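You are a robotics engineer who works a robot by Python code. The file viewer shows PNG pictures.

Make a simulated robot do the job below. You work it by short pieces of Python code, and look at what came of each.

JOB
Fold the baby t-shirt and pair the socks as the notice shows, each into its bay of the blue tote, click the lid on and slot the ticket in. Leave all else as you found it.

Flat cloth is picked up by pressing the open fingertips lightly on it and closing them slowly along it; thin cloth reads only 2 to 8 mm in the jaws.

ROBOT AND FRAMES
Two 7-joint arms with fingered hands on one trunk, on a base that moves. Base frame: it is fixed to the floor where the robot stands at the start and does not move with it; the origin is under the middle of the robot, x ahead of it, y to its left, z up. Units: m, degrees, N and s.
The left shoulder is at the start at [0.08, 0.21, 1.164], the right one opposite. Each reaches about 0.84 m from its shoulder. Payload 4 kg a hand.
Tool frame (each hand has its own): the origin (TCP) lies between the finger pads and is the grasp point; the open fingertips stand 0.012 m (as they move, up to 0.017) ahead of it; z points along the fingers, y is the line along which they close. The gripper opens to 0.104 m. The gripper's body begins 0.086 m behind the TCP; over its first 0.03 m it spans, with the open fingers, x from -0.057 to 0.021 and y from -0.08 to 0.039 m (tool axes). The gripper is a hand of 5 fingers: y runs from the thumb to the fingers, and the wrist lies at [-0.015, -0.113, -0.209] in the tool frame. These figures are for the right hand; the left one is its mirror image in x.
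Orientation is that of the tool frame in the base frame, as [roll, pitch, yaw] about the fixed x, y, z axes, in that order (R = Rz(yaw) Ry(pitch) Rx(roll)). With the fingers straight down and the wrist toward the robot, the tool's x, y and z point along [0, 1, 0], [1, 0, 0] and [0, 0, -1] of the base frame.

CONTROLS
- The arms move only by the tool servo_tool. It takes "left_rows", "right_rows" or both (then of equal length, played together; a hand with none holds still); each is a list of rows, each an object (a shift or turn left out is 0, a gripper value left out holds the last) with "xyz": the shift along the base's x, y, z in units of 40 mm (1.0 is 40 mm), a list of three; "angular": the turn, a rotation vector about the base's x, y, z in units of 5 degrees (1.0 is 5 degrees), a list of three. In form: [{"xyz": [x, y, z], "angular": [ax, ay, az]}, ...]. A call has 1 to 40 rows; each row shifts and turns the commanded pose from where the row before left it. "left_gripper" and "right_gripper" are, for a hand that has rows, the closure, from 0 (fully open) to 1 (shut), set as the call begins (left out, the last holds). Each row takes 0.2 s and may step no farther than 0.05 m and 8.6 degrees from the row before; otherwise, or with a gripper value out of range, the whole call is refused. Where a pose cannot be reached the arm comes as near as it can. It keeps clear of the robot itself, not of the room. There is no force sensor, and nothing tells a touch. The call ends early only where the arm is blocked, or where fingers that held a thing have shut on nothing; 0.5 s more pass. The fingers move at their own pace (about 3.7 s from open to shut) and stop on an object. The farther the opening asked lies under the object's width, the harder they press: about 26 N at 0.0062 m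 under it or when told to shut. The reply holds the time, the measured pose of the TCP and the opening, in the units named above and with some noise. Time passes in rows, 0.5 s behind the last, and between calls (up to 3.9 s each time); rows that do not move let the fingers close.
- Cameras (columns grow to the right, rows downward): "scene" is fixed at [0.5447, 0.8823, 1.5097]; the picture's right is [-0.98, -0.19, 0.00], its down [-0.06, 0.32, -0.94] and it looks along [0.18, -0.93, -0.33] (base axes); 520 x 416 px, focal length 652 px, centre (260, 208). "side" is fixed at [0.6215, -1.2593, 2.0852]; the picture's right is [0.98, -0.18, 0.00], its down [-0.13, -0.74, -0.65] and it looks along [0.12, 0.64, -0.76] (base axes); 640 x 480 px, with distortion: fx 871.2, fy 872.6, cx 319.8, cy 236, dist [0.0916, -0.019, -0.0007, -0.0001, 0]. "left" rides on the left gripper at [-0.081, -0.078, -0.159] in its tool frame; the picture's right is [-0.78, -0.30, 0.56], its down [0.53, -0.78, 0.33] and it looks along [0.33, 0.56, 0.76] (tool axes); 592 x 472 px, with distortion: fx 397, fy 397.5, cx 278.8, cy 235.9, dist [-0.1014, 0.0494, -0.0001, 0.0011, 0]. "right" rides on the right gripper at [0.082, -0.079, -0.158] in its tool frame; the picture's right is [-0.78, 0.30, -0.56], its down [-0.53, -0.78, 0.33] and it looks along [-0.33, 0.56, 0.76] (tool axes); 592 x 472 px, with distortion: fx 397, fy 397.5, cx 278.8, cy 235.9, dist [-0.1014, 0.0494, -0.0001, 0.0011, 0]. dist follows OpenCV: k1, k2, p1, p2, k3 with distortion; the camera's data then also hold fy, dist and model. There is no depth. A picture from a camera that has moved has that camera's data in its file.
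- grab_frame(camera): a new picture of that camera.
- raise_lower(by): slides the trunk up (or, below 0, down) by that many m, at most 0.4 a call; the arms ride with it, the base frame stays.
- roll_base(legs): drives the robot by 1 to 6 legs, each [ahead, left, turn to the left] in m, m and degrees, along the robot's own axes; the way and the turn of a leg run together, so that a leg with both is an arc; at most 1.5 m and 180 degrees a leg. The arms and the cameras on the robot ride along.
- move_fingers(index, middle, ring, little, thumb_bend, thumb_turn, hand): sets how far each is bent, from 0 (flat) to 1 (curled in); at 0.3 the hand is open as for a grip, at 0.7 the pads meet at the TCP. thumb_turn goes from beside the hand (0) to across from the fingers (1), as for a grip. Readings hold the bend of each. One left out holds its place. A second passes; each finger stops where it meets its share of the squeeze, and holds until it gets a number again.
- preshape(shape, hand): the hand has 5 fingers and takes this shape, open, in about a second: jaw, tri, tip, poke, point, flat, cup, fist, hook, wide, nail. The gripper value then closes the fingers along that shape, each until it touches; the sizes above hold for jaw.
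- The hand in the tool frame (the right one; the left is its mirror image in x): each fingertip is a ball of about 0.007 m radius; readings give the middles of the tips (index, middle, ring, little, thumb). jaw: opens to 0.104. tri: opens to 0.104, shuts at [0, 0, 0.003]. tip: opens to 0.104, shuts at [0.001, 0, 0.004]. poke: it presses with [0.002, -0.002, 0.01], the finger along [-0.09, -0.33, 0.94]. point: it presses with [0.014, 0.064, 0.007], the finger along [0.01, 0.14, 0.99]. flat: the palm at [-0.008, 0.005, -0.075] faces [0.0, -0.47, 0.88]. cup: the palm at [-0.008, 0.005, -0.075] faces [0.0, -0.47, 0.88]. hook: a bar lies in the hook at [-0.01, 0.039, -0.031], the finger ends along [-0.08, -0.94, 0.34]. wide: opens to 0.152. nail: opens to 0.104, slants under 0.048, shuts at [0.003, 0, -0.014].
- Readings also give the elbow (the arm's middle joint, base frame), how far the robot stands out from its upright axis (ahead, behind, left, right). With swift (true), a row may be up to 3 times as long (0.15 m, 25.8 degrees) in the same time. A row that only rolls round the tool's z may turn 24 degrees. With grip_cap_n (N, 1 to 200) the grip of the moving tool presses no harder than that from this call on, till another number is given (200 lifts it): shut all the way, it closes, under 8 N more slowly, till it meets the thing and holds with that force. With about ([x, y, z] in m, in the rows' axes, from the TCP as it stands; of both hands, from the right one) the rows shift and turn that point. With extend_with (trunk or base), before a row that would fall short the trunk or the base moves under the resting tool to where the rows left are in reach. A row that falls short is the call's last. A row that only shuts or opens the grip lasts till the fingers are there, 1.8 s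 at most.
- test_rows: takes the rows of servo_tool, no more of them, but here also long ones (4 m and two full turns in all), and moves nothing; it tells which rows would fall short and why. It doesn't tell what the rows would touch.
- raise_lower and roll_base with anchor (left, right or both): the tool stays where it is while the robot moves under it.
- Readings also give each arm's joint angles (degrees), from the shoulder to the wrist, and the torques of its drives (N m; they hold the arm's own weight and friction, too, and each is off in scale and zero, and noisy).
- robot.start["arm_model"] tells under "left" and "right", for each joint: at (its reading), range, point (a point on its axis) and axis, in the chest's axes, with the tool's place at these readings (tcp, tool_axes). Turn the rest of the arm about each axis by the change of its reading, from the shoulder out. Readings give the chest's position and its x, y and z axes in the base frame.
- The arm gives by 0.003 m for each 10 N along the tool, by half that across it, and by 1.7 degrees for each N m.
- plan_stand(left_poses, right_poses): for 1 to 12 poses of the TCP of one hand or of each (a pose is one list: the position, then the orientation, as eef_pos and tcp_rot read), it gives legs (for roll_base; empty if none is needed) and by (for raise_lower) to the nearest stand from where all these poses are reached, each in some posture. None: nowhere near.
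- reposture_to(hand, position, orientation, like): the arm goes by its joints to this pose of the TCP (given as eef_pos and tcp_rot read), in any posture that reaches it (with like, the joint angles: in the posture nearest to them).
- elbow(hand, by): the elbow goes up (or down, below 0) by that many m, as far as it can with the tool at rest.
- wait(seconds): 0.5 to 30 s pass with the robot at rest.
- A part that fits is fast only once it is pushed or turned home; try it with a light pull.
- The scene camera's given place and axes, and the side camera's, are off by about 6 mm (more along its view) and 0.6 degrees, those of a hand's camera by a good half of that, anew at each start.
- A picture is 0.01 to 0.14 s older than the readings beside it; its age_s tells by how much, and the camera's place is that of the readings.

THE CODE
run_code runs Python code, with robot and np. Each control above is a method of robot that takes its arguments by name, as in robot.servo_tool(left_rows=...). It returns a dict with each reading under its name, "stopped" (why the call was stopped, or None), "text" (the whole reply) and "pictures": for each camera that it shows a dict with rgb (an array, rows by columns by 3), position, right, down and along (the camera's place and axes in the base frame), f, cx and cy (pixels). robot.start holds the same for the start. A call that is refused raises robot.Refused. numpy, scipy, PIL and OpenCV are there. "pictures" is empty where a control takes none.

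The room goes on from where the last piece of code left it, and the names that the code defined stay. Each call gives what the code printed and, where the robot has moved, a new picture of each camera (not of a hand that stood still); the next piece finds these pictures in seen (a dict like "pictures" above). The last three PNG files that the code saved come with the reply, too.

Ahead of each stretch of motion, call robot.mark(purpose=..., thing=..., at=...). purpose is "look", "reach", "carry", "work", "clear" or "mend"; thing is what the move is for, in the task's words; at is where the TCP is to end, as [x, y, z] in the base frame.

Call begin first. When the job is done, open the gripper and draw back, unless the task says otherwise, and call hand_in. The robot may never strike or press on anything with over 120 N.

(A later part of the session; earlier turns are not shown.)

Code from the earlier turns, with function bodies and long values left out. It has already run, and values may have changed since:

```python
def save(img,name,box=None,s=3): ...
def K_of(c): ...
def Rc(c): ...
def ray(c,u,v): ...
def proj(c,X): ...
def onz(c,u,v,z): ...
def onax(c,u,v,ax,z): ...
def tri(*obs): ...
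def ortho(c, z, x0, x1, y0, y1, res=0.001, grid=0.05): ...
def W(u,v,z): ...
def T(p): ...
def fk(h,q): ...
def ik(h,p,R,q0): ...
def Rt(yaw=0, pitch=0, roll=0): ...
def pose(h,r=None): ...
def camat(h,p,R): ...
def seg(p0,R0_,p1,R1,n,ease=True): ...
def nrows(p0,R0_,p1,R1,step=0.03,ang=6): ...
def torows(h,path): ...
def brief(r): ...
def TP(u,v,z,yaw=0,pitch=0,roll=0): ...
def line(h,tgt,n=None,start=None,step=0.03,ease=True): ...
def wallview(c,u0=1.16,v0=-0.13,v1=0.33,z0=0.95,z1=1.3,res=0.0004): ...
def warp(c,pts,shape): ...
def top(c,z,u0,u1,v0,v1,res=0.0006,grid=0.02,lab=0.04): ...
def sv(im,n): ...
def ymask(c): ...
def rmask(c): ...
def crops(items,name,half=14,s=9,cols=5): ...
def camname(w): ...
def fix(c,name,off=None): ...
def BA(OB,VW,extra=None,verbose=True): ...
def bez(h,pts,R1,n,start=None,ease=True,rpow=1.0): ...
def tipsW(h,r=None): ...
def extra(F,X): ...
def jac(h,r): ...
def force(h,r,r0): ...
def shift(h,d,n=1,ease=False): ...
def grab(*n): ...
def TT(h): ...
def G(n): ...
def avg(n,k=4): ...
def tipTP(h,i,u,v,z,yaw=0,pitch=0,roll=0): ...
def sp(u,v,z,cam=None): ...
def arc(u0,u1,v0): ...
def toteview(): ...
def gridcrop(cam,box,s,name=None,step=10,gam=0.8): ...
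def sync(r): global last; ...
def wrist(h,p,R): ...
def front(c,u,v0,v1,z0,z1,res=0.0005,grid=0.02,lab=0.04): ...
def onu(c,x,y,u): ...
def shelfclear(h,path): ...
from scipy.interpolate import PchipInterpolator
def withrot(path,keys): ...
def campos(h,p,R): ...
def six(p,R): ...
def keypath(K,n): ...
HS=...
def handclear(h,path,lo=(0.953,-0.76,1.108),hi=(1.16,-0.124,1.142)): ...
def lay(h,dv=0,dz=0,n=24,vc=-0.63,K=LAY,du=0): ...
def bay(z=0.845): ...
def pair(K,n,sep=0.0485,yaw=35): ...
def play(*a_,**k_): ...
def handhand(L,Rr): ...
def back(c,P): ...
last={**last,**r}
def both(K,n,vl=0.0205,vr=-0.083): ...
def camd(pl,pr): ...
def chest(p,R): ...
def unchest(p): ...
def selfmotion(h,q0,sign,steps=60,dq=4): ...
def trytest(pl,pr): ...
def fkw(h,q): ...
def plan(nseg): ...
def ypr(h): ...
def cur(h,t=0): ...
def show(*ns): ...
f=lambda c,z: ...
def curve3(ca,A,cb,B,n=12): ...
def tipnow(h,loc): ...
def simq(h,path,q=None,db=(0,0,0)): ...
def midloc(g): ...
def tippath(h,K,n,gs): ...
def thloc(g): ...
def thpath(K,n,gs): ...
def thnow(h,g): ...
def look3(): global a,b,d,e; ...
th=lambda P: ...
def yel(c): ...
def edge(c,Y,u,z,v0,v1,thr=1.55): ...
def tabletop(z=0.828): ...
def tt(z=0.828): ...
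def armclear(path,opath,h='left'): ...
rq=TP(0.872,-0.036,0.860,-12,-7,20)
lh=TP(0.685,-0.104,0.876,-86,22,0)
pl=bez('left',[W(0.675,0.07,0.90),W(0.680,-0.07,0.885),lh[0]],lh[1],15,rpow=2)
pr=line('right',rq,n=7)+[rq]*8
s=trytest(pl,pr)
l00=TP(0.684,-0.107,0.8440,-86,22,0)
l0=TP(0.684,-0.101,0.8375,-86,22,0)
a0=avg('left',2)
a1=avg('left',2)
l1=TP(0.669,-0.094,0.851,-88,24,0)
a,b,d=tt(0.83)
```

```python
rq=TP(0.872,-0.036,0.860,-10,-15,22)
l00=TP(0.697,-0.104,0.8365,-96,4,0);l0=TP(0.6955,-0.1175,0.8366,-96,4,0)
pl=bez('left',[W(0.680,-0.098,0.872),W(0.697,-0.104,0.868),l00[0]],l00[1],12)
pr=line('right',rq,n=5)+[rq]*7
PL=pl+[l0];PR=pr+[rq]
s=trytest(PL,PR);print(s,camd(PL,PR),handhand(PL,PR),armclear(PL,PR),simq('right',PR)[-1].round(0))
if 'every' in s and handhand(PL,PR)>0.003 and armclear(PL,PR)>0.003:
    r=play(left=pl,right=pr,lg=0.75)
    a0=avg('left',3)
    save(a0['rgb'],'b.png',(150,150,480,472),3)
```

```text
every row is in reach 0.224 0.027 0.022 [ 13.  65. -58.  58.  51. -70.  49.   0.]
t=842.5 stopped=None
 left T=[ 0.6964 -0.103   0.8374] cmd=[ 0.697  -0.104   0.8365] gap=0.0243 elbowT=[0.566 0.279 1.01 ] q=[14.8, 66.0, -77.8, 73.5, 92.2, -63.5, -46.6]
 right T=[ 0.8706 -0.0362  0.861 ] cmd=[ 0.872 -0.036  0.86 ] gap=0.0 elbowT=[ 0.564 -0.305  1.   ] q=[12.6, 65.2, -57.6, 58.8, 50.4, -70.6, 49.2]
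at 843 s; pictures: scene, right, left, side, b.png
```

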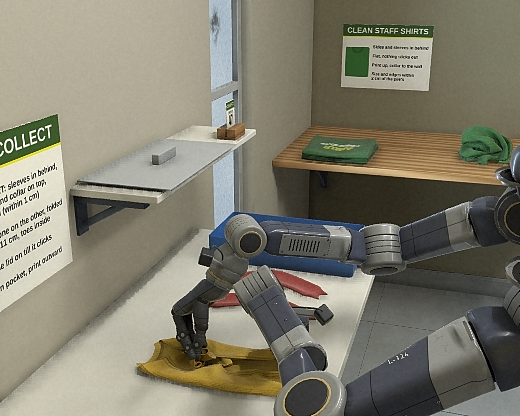

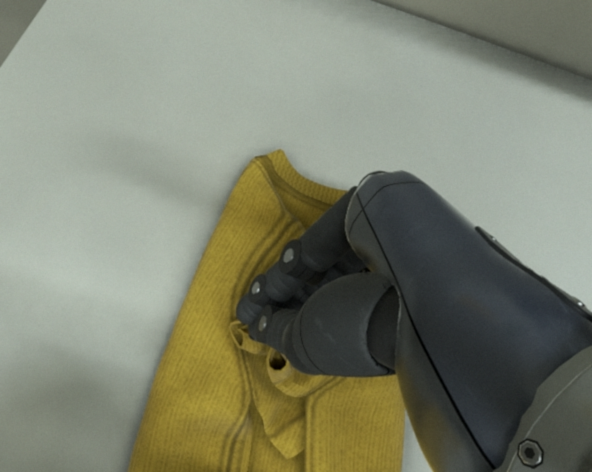

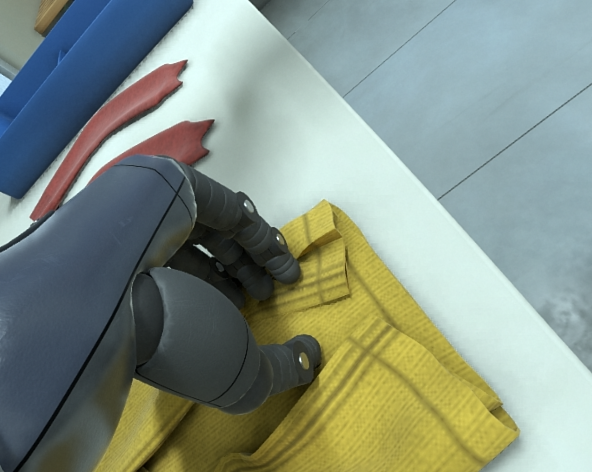

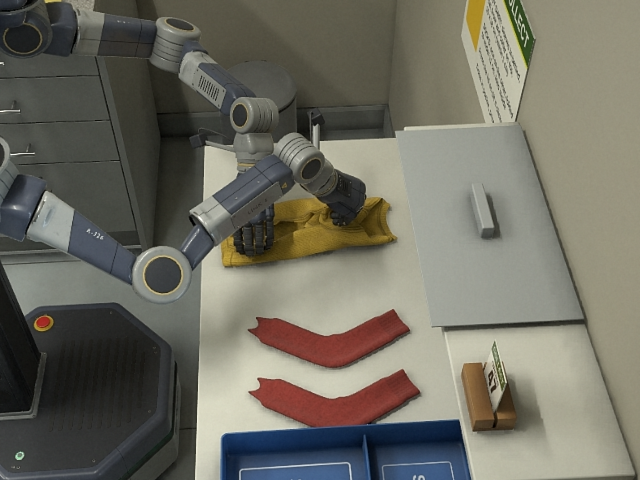

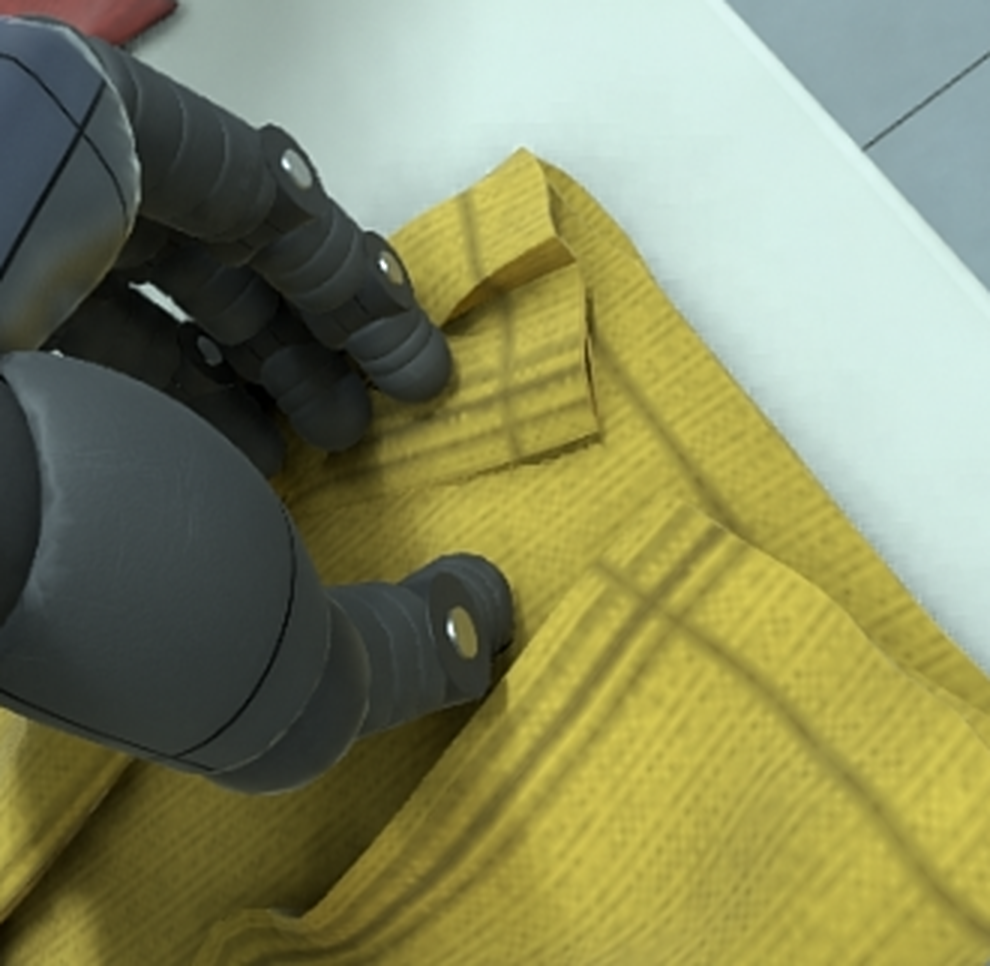

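```python
l0=TP(0.6955,-0.1165,0.8360,-96,4,0)
r=play(left=line('left',l0,n=4,ease=False)+[l0]*3,lg=1)
a1=avg('left',3)
save(a1['rgb'],'b.png',(150,150,480,472),3)
```

```text
t=844.4 stopped=None
 left T=[ 0.6955 -0.1157  0.8367] cmd=[ 0.6955 -0.1165  0.836 ] gap=0.0 elbowT=[0.569 0.269 1.01 ] q=[12.6, 66.1, -77.5, 72.3, 91.7, -62.8, -45.8]
 right T=[ 0.8707 -0.0361  0.861 ] cmd=[ 0.872 -0.036  0.86 ] gap=0.0 elbowT=[ 0.564 -0.305  1.   ] q=[12.6, 65.2, -57.5, 58.8, 50.4, -70.6, 49.2]
at 844 s; pictures: scene, left, side, b.png
```

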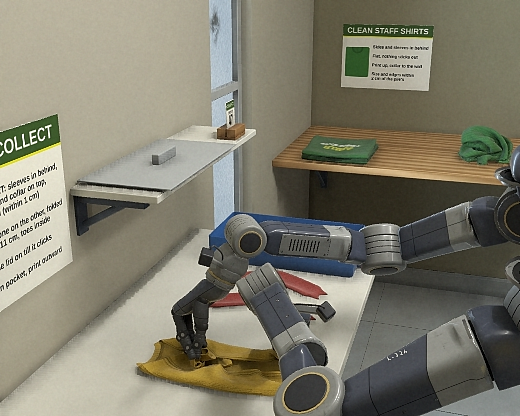

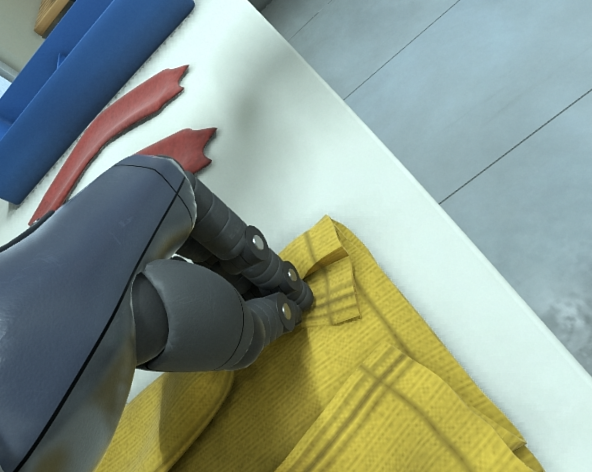

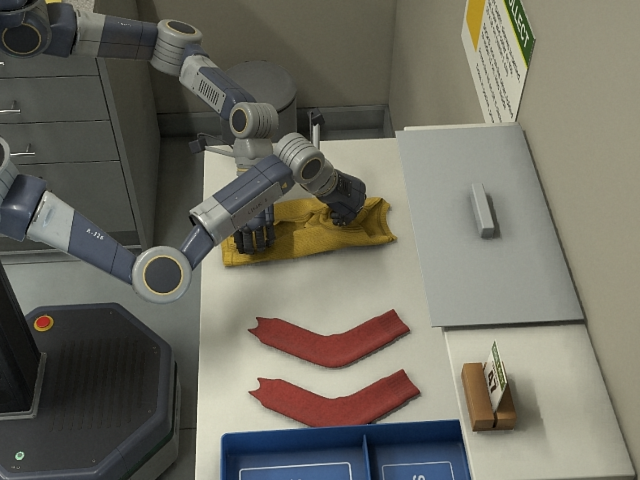

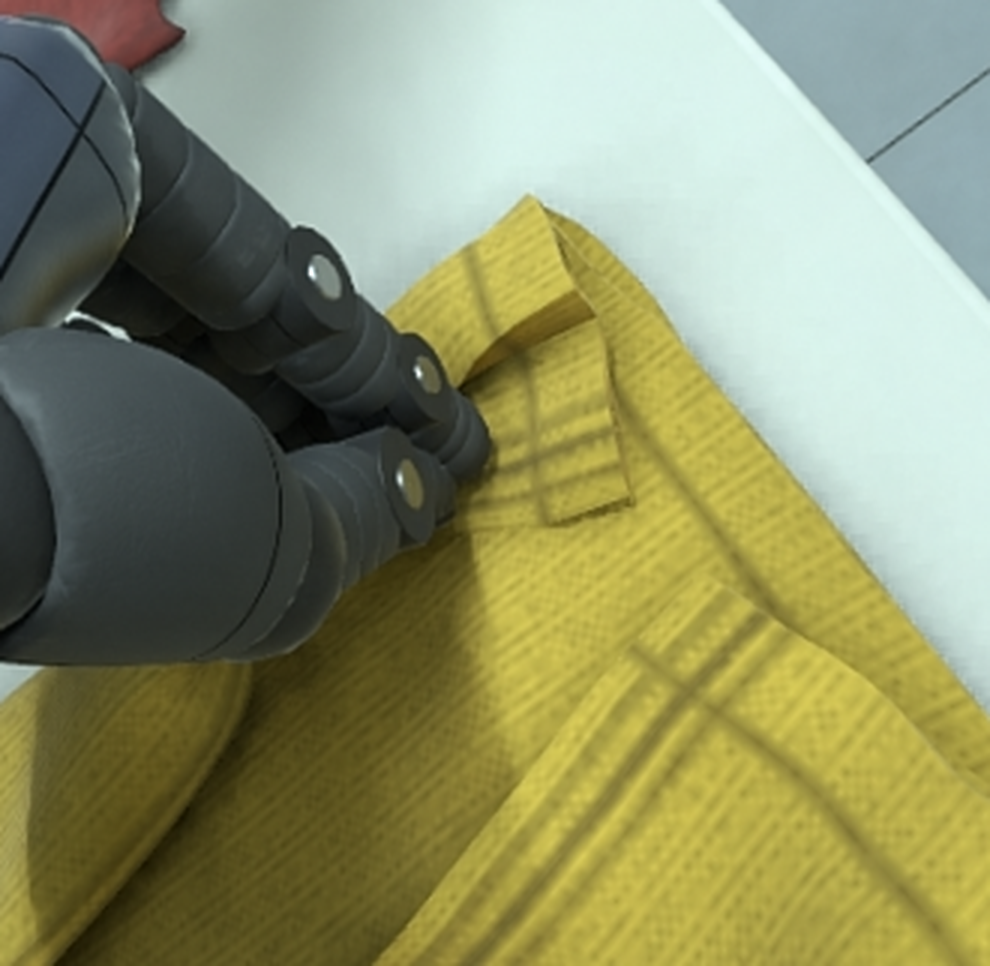

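```python
lu=TP(0.695,-0.114,0.843,-96,6,0);l00=TP(0.695,-0.1145,0.8335,-96,6,0);l0=TP(0.694,-0.1230,0.8325,-96,6,0)
r=play(left=line('left',lu,n=2)+[lu]*2+line('left',l00,n=3,start=lu),lg=0.81,quiet=True)
a0=avg('left',2)
r=play(left=line('left',l0,n=3,ease=False)+[l0]*3,lg=1)
a1=avg('left',3)
save(np.hstack([x['rgb'][170:450,200:450] for x in (a0,a1)]),'b.png',None,3.0)
```

```text
t=847.7 stopped=None
 left T=[ 0.6939 -0.1223  0.8352] cmd=[ 0.694  -0.123   0.8325] gap=0.0 elbowT=[0.566 0.267 1.003] q=[12.4, 64.6, -76.6, 72.1, 91.6, -61.8, -46.9]
 right T=[ 0.8705 -0.036   0.861 ] cmd=[ 0.872 -0.036  0.86 ] gap=0.0 elbowT=[ 0.565 -0.305  1.   ] q=[12.6, 65.2, -57.5, 58.7, 50.4, -70.6, 49.1]
at 848 s; pictures: scene, left, side, b.png
```

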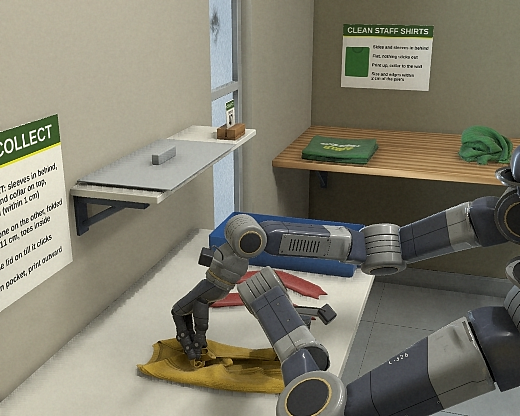

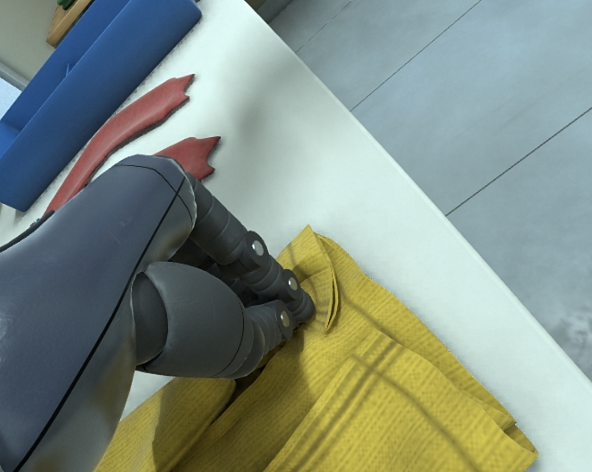

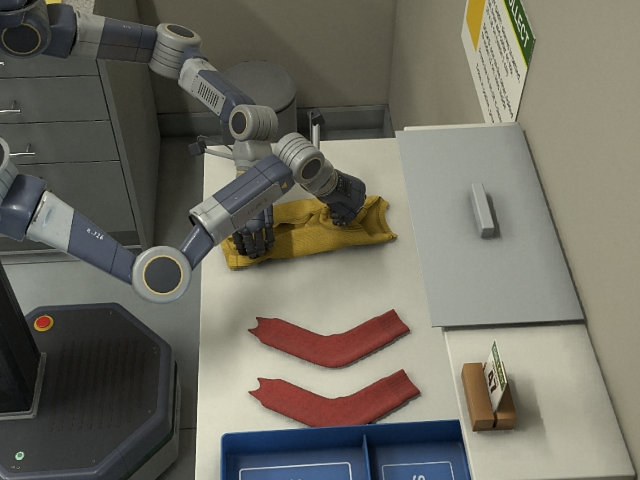

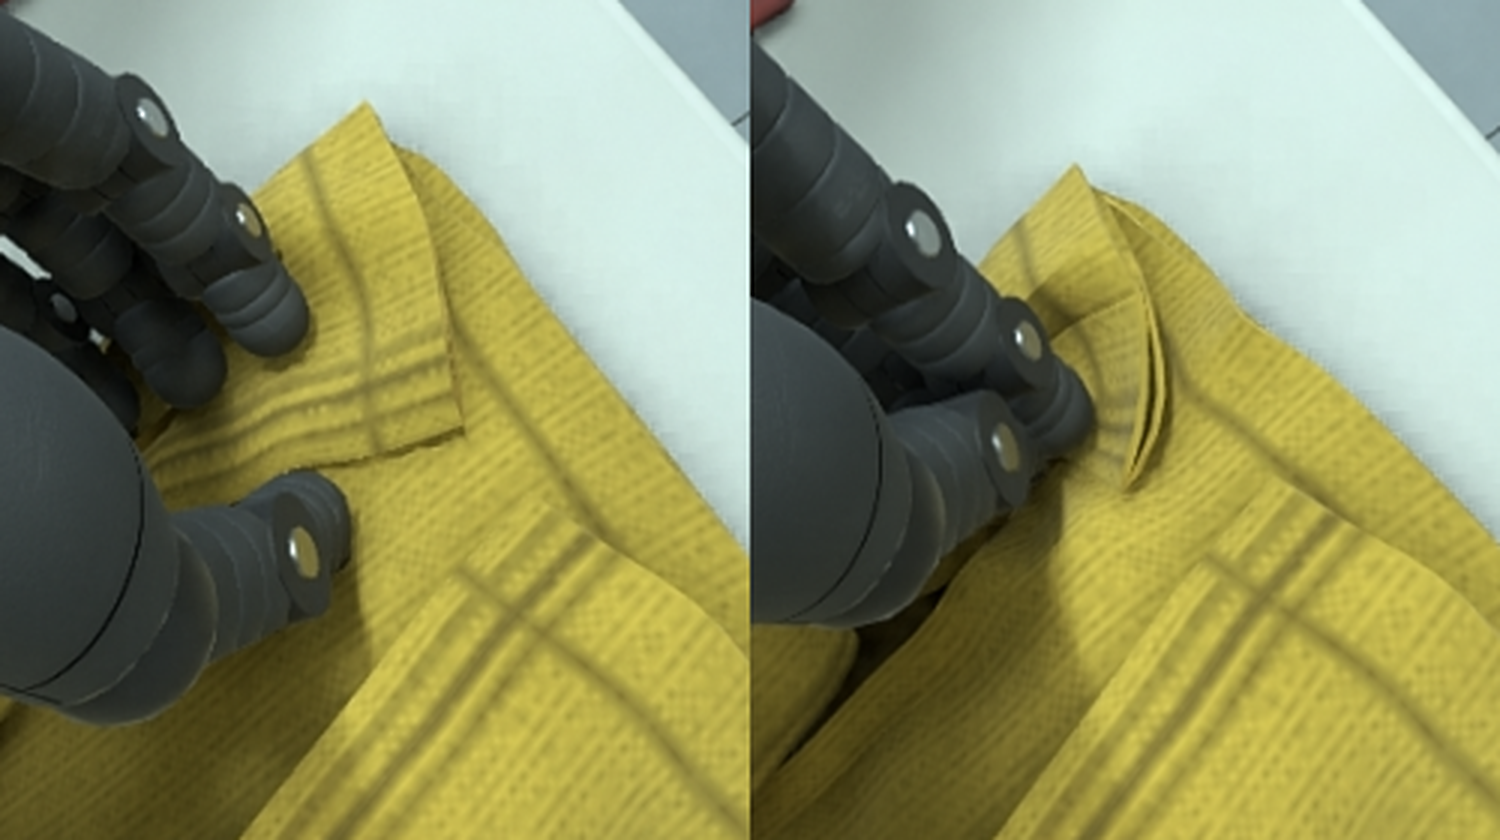

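```python
l1=TP(0.688,-0.112,0.853,-94,10,0)
r=play(left=bez('left',[W(0.693,-0.121,0.850),l1[0]],l1[1],5))
a,b,d=tt(0.83)
save(a['rgb'],'b.png',(150,150,480,472),3)
```

```text
t=849.2 stopped=None
 left T=[ 0.688  -0.1113  0.8539] cmd=[ 0.688 -0.112  0.853] gap=0.0 elbowT=[0.556 0.29  0.998] q=[17.8, 63.6, -76.4, 78.2, 92.3, -60.4, -45.2]
 right T=[ 0.8706 -0.036   0.8612] cmd=[ 0.872 -0.036  0.86 ] gap=0.0 elbowT=[ 0.565 -0.305  1.   ] q=[12.6, 65.2, -57.5, 58.8, 50.4, -70.7, 49.2]
at 849 s; pictures: scene, left, side, c.png, a.png, b.png
```

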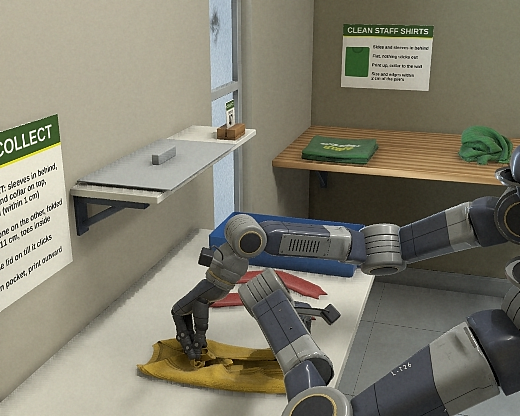

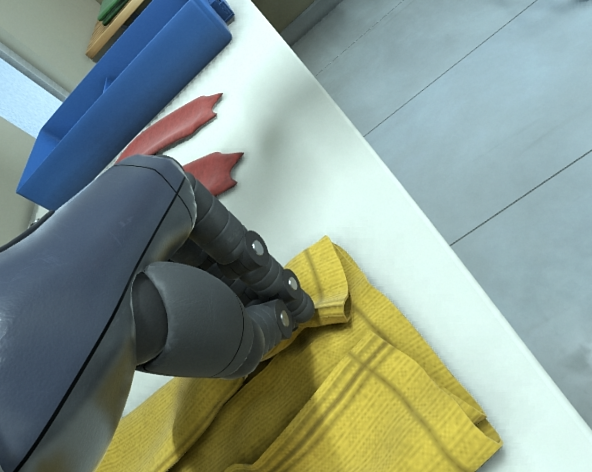

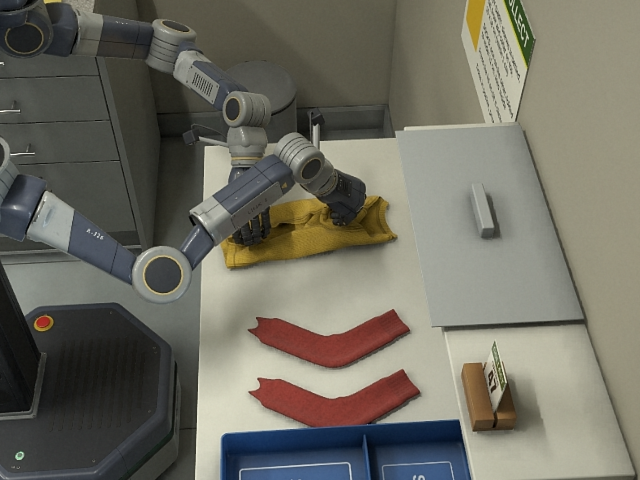

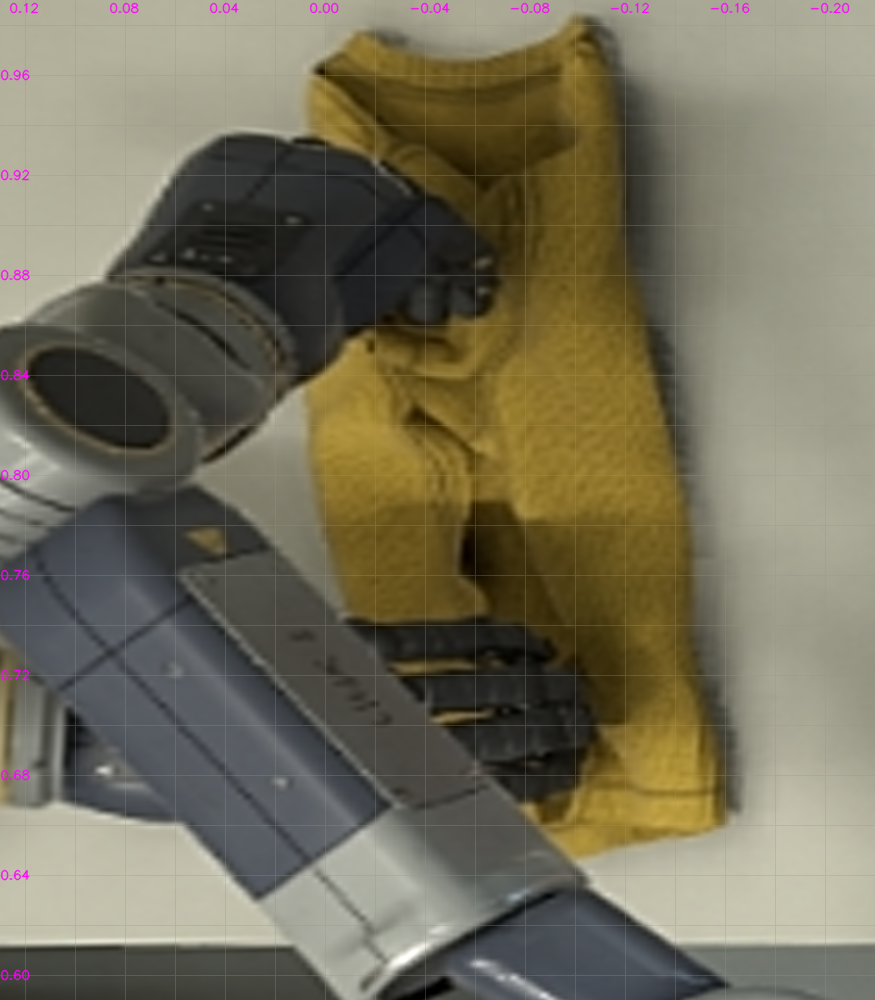

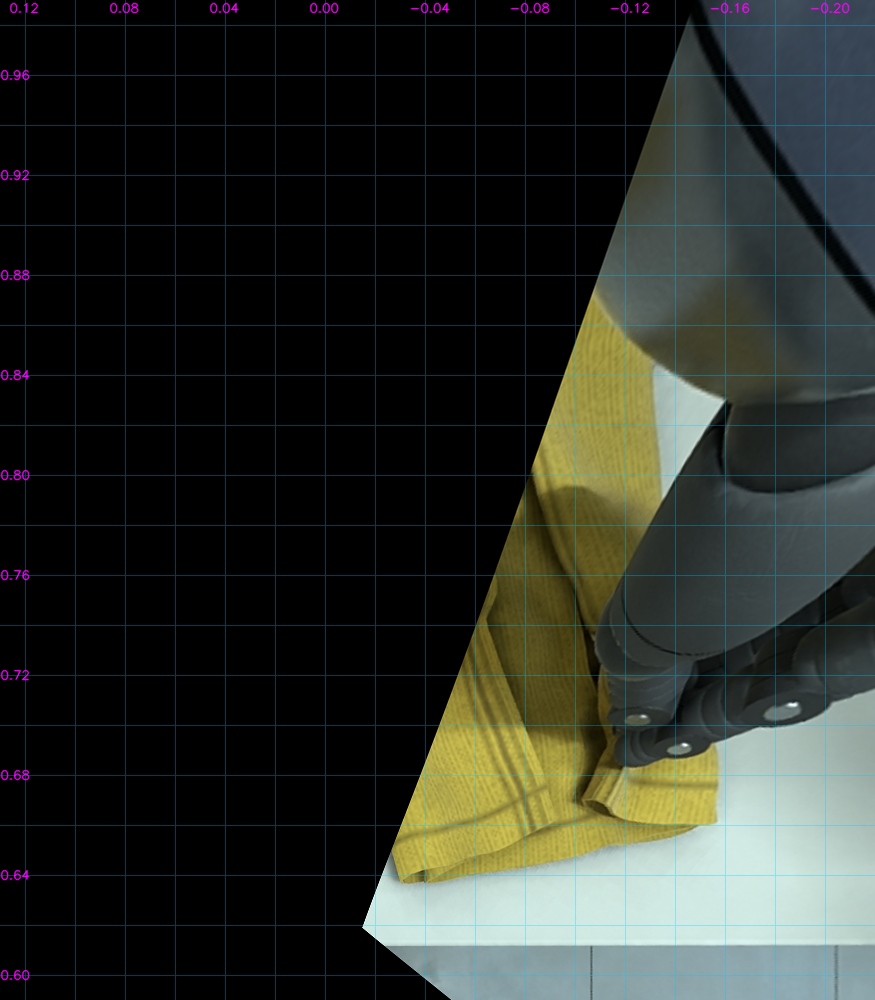

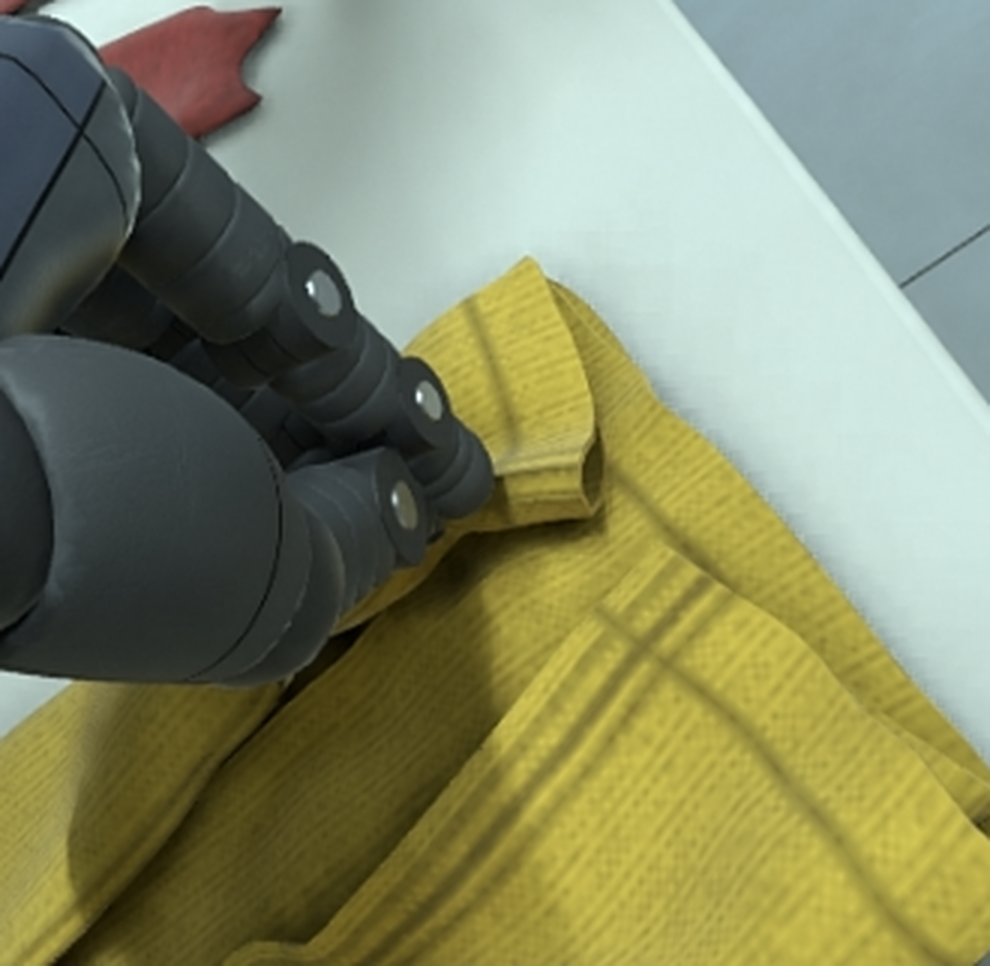

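```python
l1=TP(0.680,-0.100,0.853,-90,12,0);l2=TP(0.680,-0.107,0.846,-88,10,0)
r1=TP(0.872,-0.029,0.859,-12,-12,20)
pl=line('left',l1,n=3)+line('left',l2,n=3,start=l1);pr=line('right',r1,n=6)
l3=TP(0.680,-0.106,0.850,-88,10,0);l4=TP(0.80,0.10,0.935,-58,6,0)
r2=TP(0.872,-0.027,0.858,-12,-10,18);r3=TP(0.862,0.000,0.855,-12,-4,12);r4=TP(0.84,-0.15,0.935,50,6,0)
pl2=line('left',l3,n=4,start=l2,ease=False)+bez('left',[W(0.680,-0.095,0.880),W(0.68,0.09,0.92),l4[0]],l4[1],20,start=l3)
pr2=line('right',r2,n=4,start=r1,ease=False)+line('right',r3,n=6,start=r2)+bez('right',[W(0.862,0.004,0.90),W(0.85,-0.08,0.925),r4[0]],r4[1],14,start=r3)
PL,PR=pl+pl2,pr+pr2
s=trytest(PL,PR);print(s,camd(PL,PR),handhand(PL,PR),armclear(PL[:18],PR[:18]),handclear('right',PR),[handhand([x],[y]) for x,y in zip(PL,PR)])
if 'every' in s and handhand(PL,PR)>0.003 and camd(PL,PR)>0.05:
    r=play(left=pl,right=pr,quiet=True)
    robot.mark(purpose="clear",thing="baby t-shirt",at=r4[0].tolist())
    r=play(left=pl2,right=pr2,lg=0.73,rg=0.73)
    a,b,d=tt(0.83)
```

```text
every row is in reach 0.188 -0.019 -0.014 0.083 [np.float64(0.038), np.float64(0.042), np.float64(0.043), np.float64(0.039), np.float64(0.035), np.float64(0.033), np.float64(0.03), np.float64(0.027), np.float64(0.025), np.float64(0.022), np.float64(0.016), np.float64(0.009), np.float64(0.001), np.float64(-0.007), np.float64(-0.014), np.float64(-0.019), np.float64(-0.014), np.float64(-0.003), np.float64(0.014), np.float64(0.018), np.float64(0.012), np.float64(0.018), np.float64(0.039), np.float64(0.063), np.float64(0.095), np.float64(0.128), np.float64(0.15), np.float64(0.157), np.float64(0.163), np.float64(0.169)]
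at 849 s; pictures: scene, side
```

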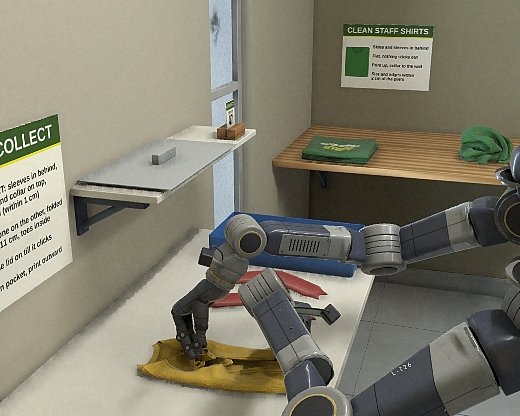

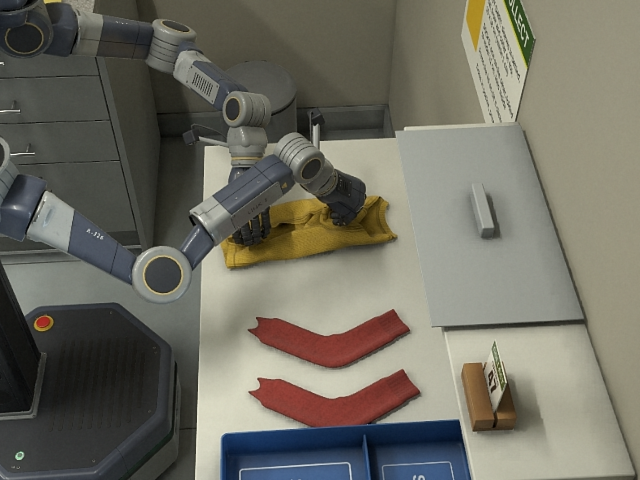

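```python
r2=TP(0.872,-0.027,0.859,-10,-13,21);r3=TP(0.866,-0.002,0.858,0,-11,19)
pl2=line('left',l3,n=4,start=l2,ease=False)+bez('left',[W(0.676,-0.090,0.878),W(0.66,0.10,0.915),l4[0]],l4[1],20,start=l3)
pr2=line('right',r2,n=4,start=r1,ease=False)+line('right',r3,n=6,start=r2)+bez('right',[W(0.866,0.0,0.90),W(0.855,-0.08,0.925),r4[0]],r4[1],14,start=r3)
PL,PR=pl+pl2,pr+pr2
s=trytest(PL,PR);print(s,camd(PL,PR),handhand(PL,PR),armclear(PL[:18],PR[:18]),handclear('right',PR))
if 'every' in s and handhand(PL,PR)>0.003 and camd(PL,PR)>0.05:
    r=play(left=pl,right=pr,quiet=True)
    robot.mark(purpose="clear",thing="baby t-shirt",at=r4[0].tolist())
    r=play(left=pl2,right=pr2,lg=0.73,rg=0.73)
    a,b,d=tt(0.83)
```

```text
every row is in reach 0.225 0.033 0.032 0.076
t=856.2 stopped=None
 left T=[0.8002 0.1008 0.9361] cmd=[0.8   0.1   0.935] gap=0.0294 elbowT=[0.508 0.396 1.047] q=[42.1, 74.1, -70.8, 80.6, 88.6, -66.2, -25.9]
 right T=[ 0.8386 -0.1502  0.9362] cmd=[ 0.84  -0.15   0.935] gap=0.0297 elbowT=[ 0.522 -0.395  1.006] q=[34.1, 66.6, -55.6, 74.3, 72.5, -73.3, -23.9]
at 856 s; pictures: scene, right, left, side, c.png, a.png, b.png
```

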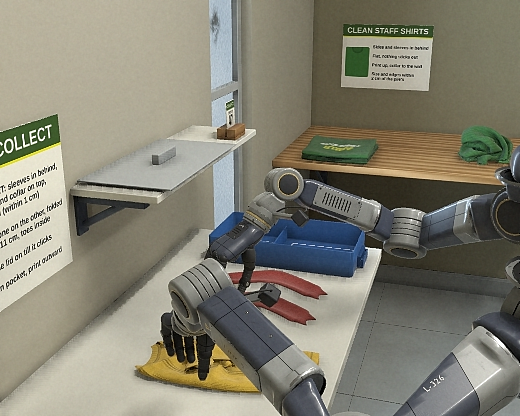

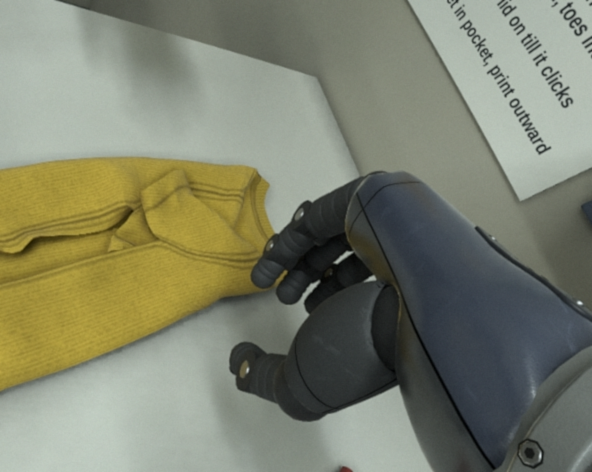

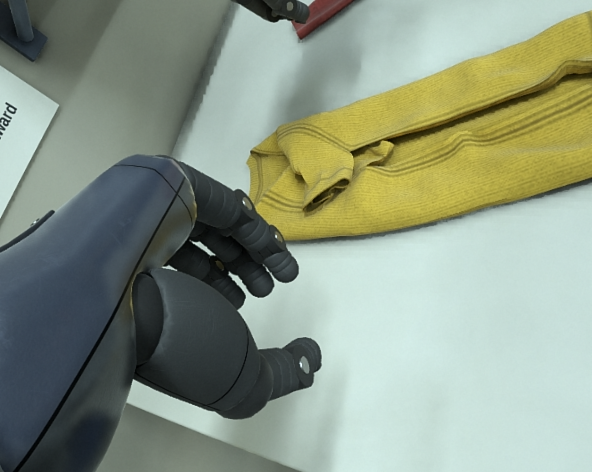

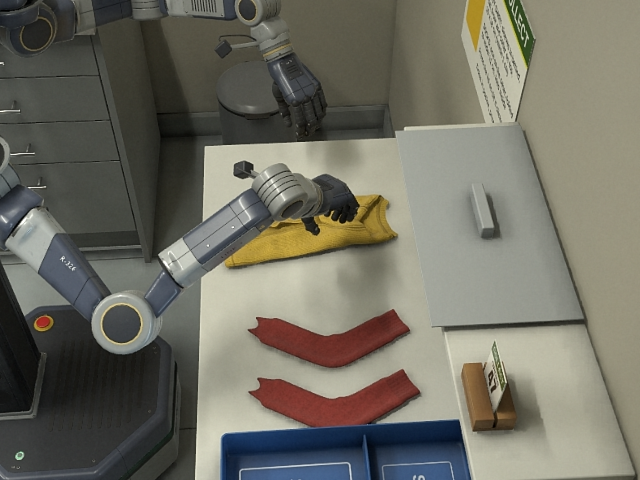

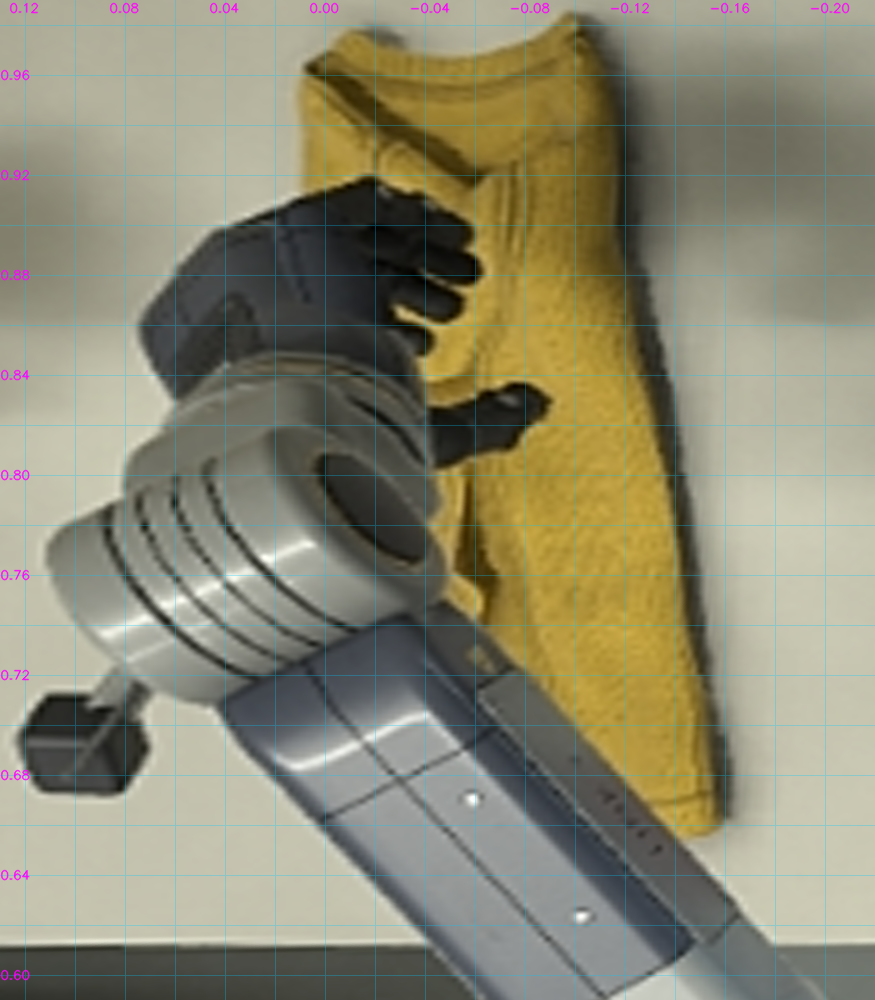

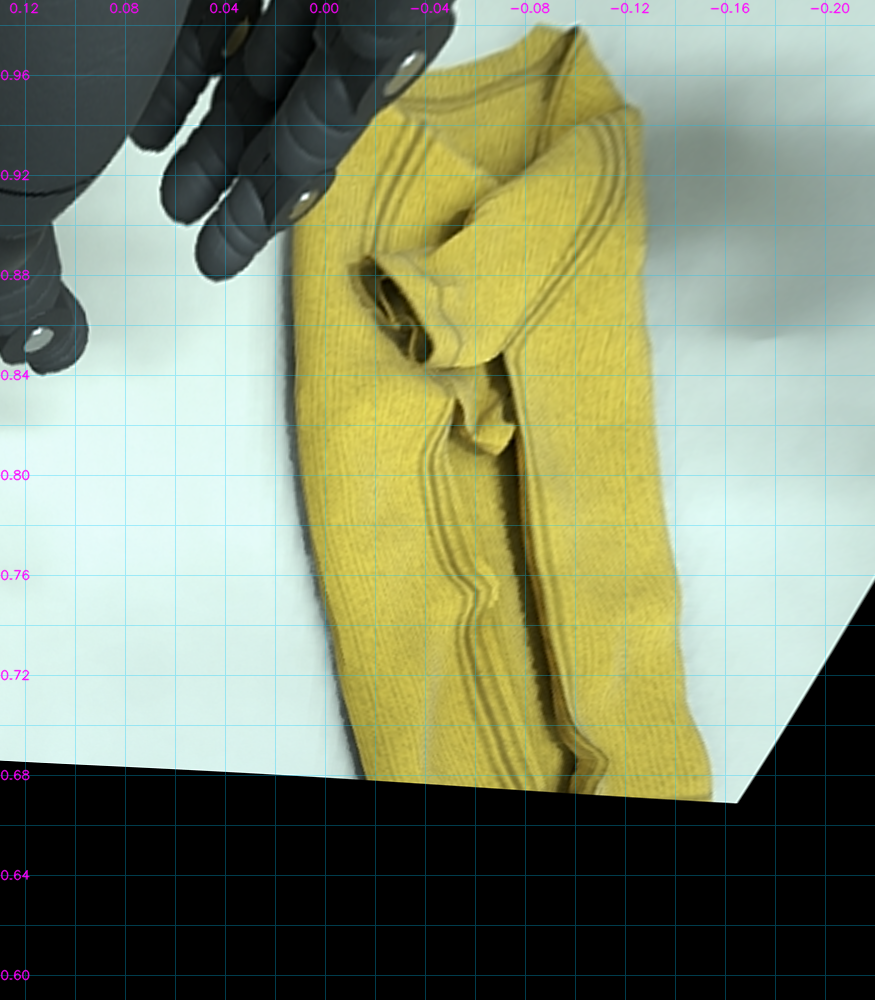

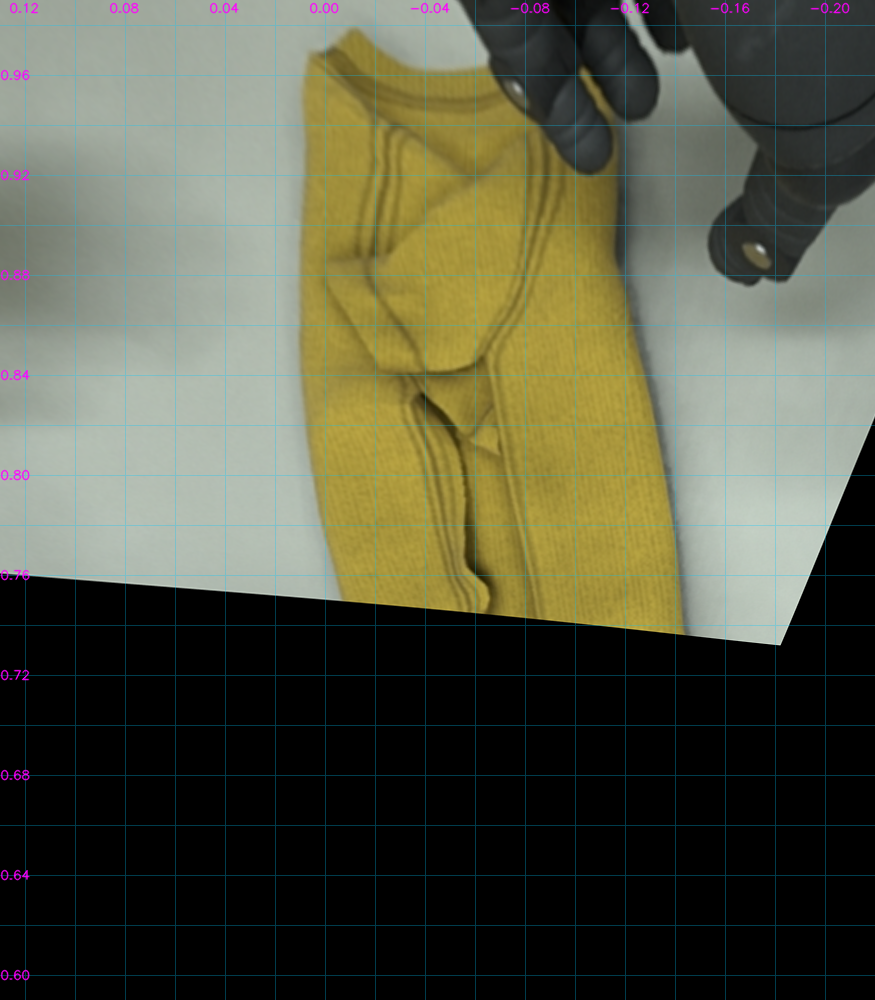

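```python
TH=10.3;HC=np.array([0.647,-0.0925])
def SP(s,n,z,yaw,pitch,roll,th=None):
    th=TH if th is None else th;c,sn=np.cos(np.radians(th)),np.sin(np.radians(th))
    return TP(HC[0]+s*c-n*sn,HC[1]+s*sn+n*c,z,yaw+th,pitch,roll)
def pair(K,n):
    # K rows: t,u,v,theta,sep,z,yaw,pitch,roll  (centre of the two hands)
    K=np.array(K,float);f=PchipInterpolator(K[:,0],K[:,1:]) if len(K)>1 else (lambda t:K[0,1:]);L=[];R_=[]
    for i in range(n):
        u,v,th,sep,z,y,p,ro=f(K[0,0]+(K[-1,0]-K[0,0])*(i+1)/n);c,sn=np.cos(np.radians(th)),np.sin(np.radians(th))
        L.append(TP(u-sep/2*sn,v+sep/2*c,z,th-y,p,-ro));R_.append(TP(u+sep/2*sn,v-sep/2*c,z,th+y,p,ro))
    return L,R_
(ql,),(qr,)=pair([(0,0.950,-0.055,2.5,0.091,0.872,27,-1,9)],1)
pl=bez('left',[W(0.90,0.05,0.925),W(0.945,0.0,0.90),ql[0]],ql[1],13);pr=bez('right',[W(0.90,-0.125,0.925),W(0.945,-0.105,0.90),qr[0]],qr[1],13)
(dl0,),(dr0,)=pair([(0,0.949,-0.055,2.5,0.091,0.8305,27,-1,9)],1)
s=trytest(pl+[dl0],pr+[dr0]);print(s,handhand(pl,pr),camd(pl,pr),handclear('right',pr),handclear('left',pl),simq('left',pl+[dl0])[-1].round(0),simq('right',pr+[dr0])[-1].round(0))
if 'every' in s and handhand(pl,pr)>-0.008 and camd(pl,pr)>0.05 and handclear('right',pr)>0.01:
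    robot.mark(purpose="reach",thing="baby t-shirt",at=dr0[0].tolist())
    r=play(left=pl,right=pr,lg=0.73,rg=0.73)
    a,b,d=tt(0.828)
    print(T(tipsW('left')).round(3),T(tipsW('right')).round(3))
```

```text
every row is in reach 0.004 0.061 0.017 0.123 [  2.  76. -74.  26.  80. -49.  -2.   0.] [  7.  73. -54.  24.  71. -56. -20.   0.]
t=859.7 stopped=None
 left T=[ 0.9481 -0.0089  0.8729] cmd=[ 0.948  -0.0095  0.872 ] gap=0.0294 elbowT=[0.601 0.227 1.079] q=[3.4, 80.2, -74.0, 30.1, 79.5, -52.8, 1.1]
 right T=[ 0.9513 -0.1008  0.8722] cmd=[ 0.952  -0.1005  0.872 ] gap=0.0297 elbowT=[ 0.59  -0.286  1.052] q=[7.9, 76.1, -54.1, 28.2, 70.1, -60.8, -16.4]
[[ 0.964 -0.024  0.87 ]
 [ 0.972 -0.009  0.866]
 [ 0.978  0.007  0.868]
 [ 0.988  0.022  0.878]
 [ 0.928  0.001  0.869]] [[ 0.966 -0.085  0.869]
 [ 0.974 -0.099  0.866]
 [ 0.982 -0.113  0.868]
 [ 0.993 -0.128  0.877]
 [ 0.932 -0.112  0.87 ]]
at 860 s; pictures: scene, right, left, side, c.png, a.png, b.png
```

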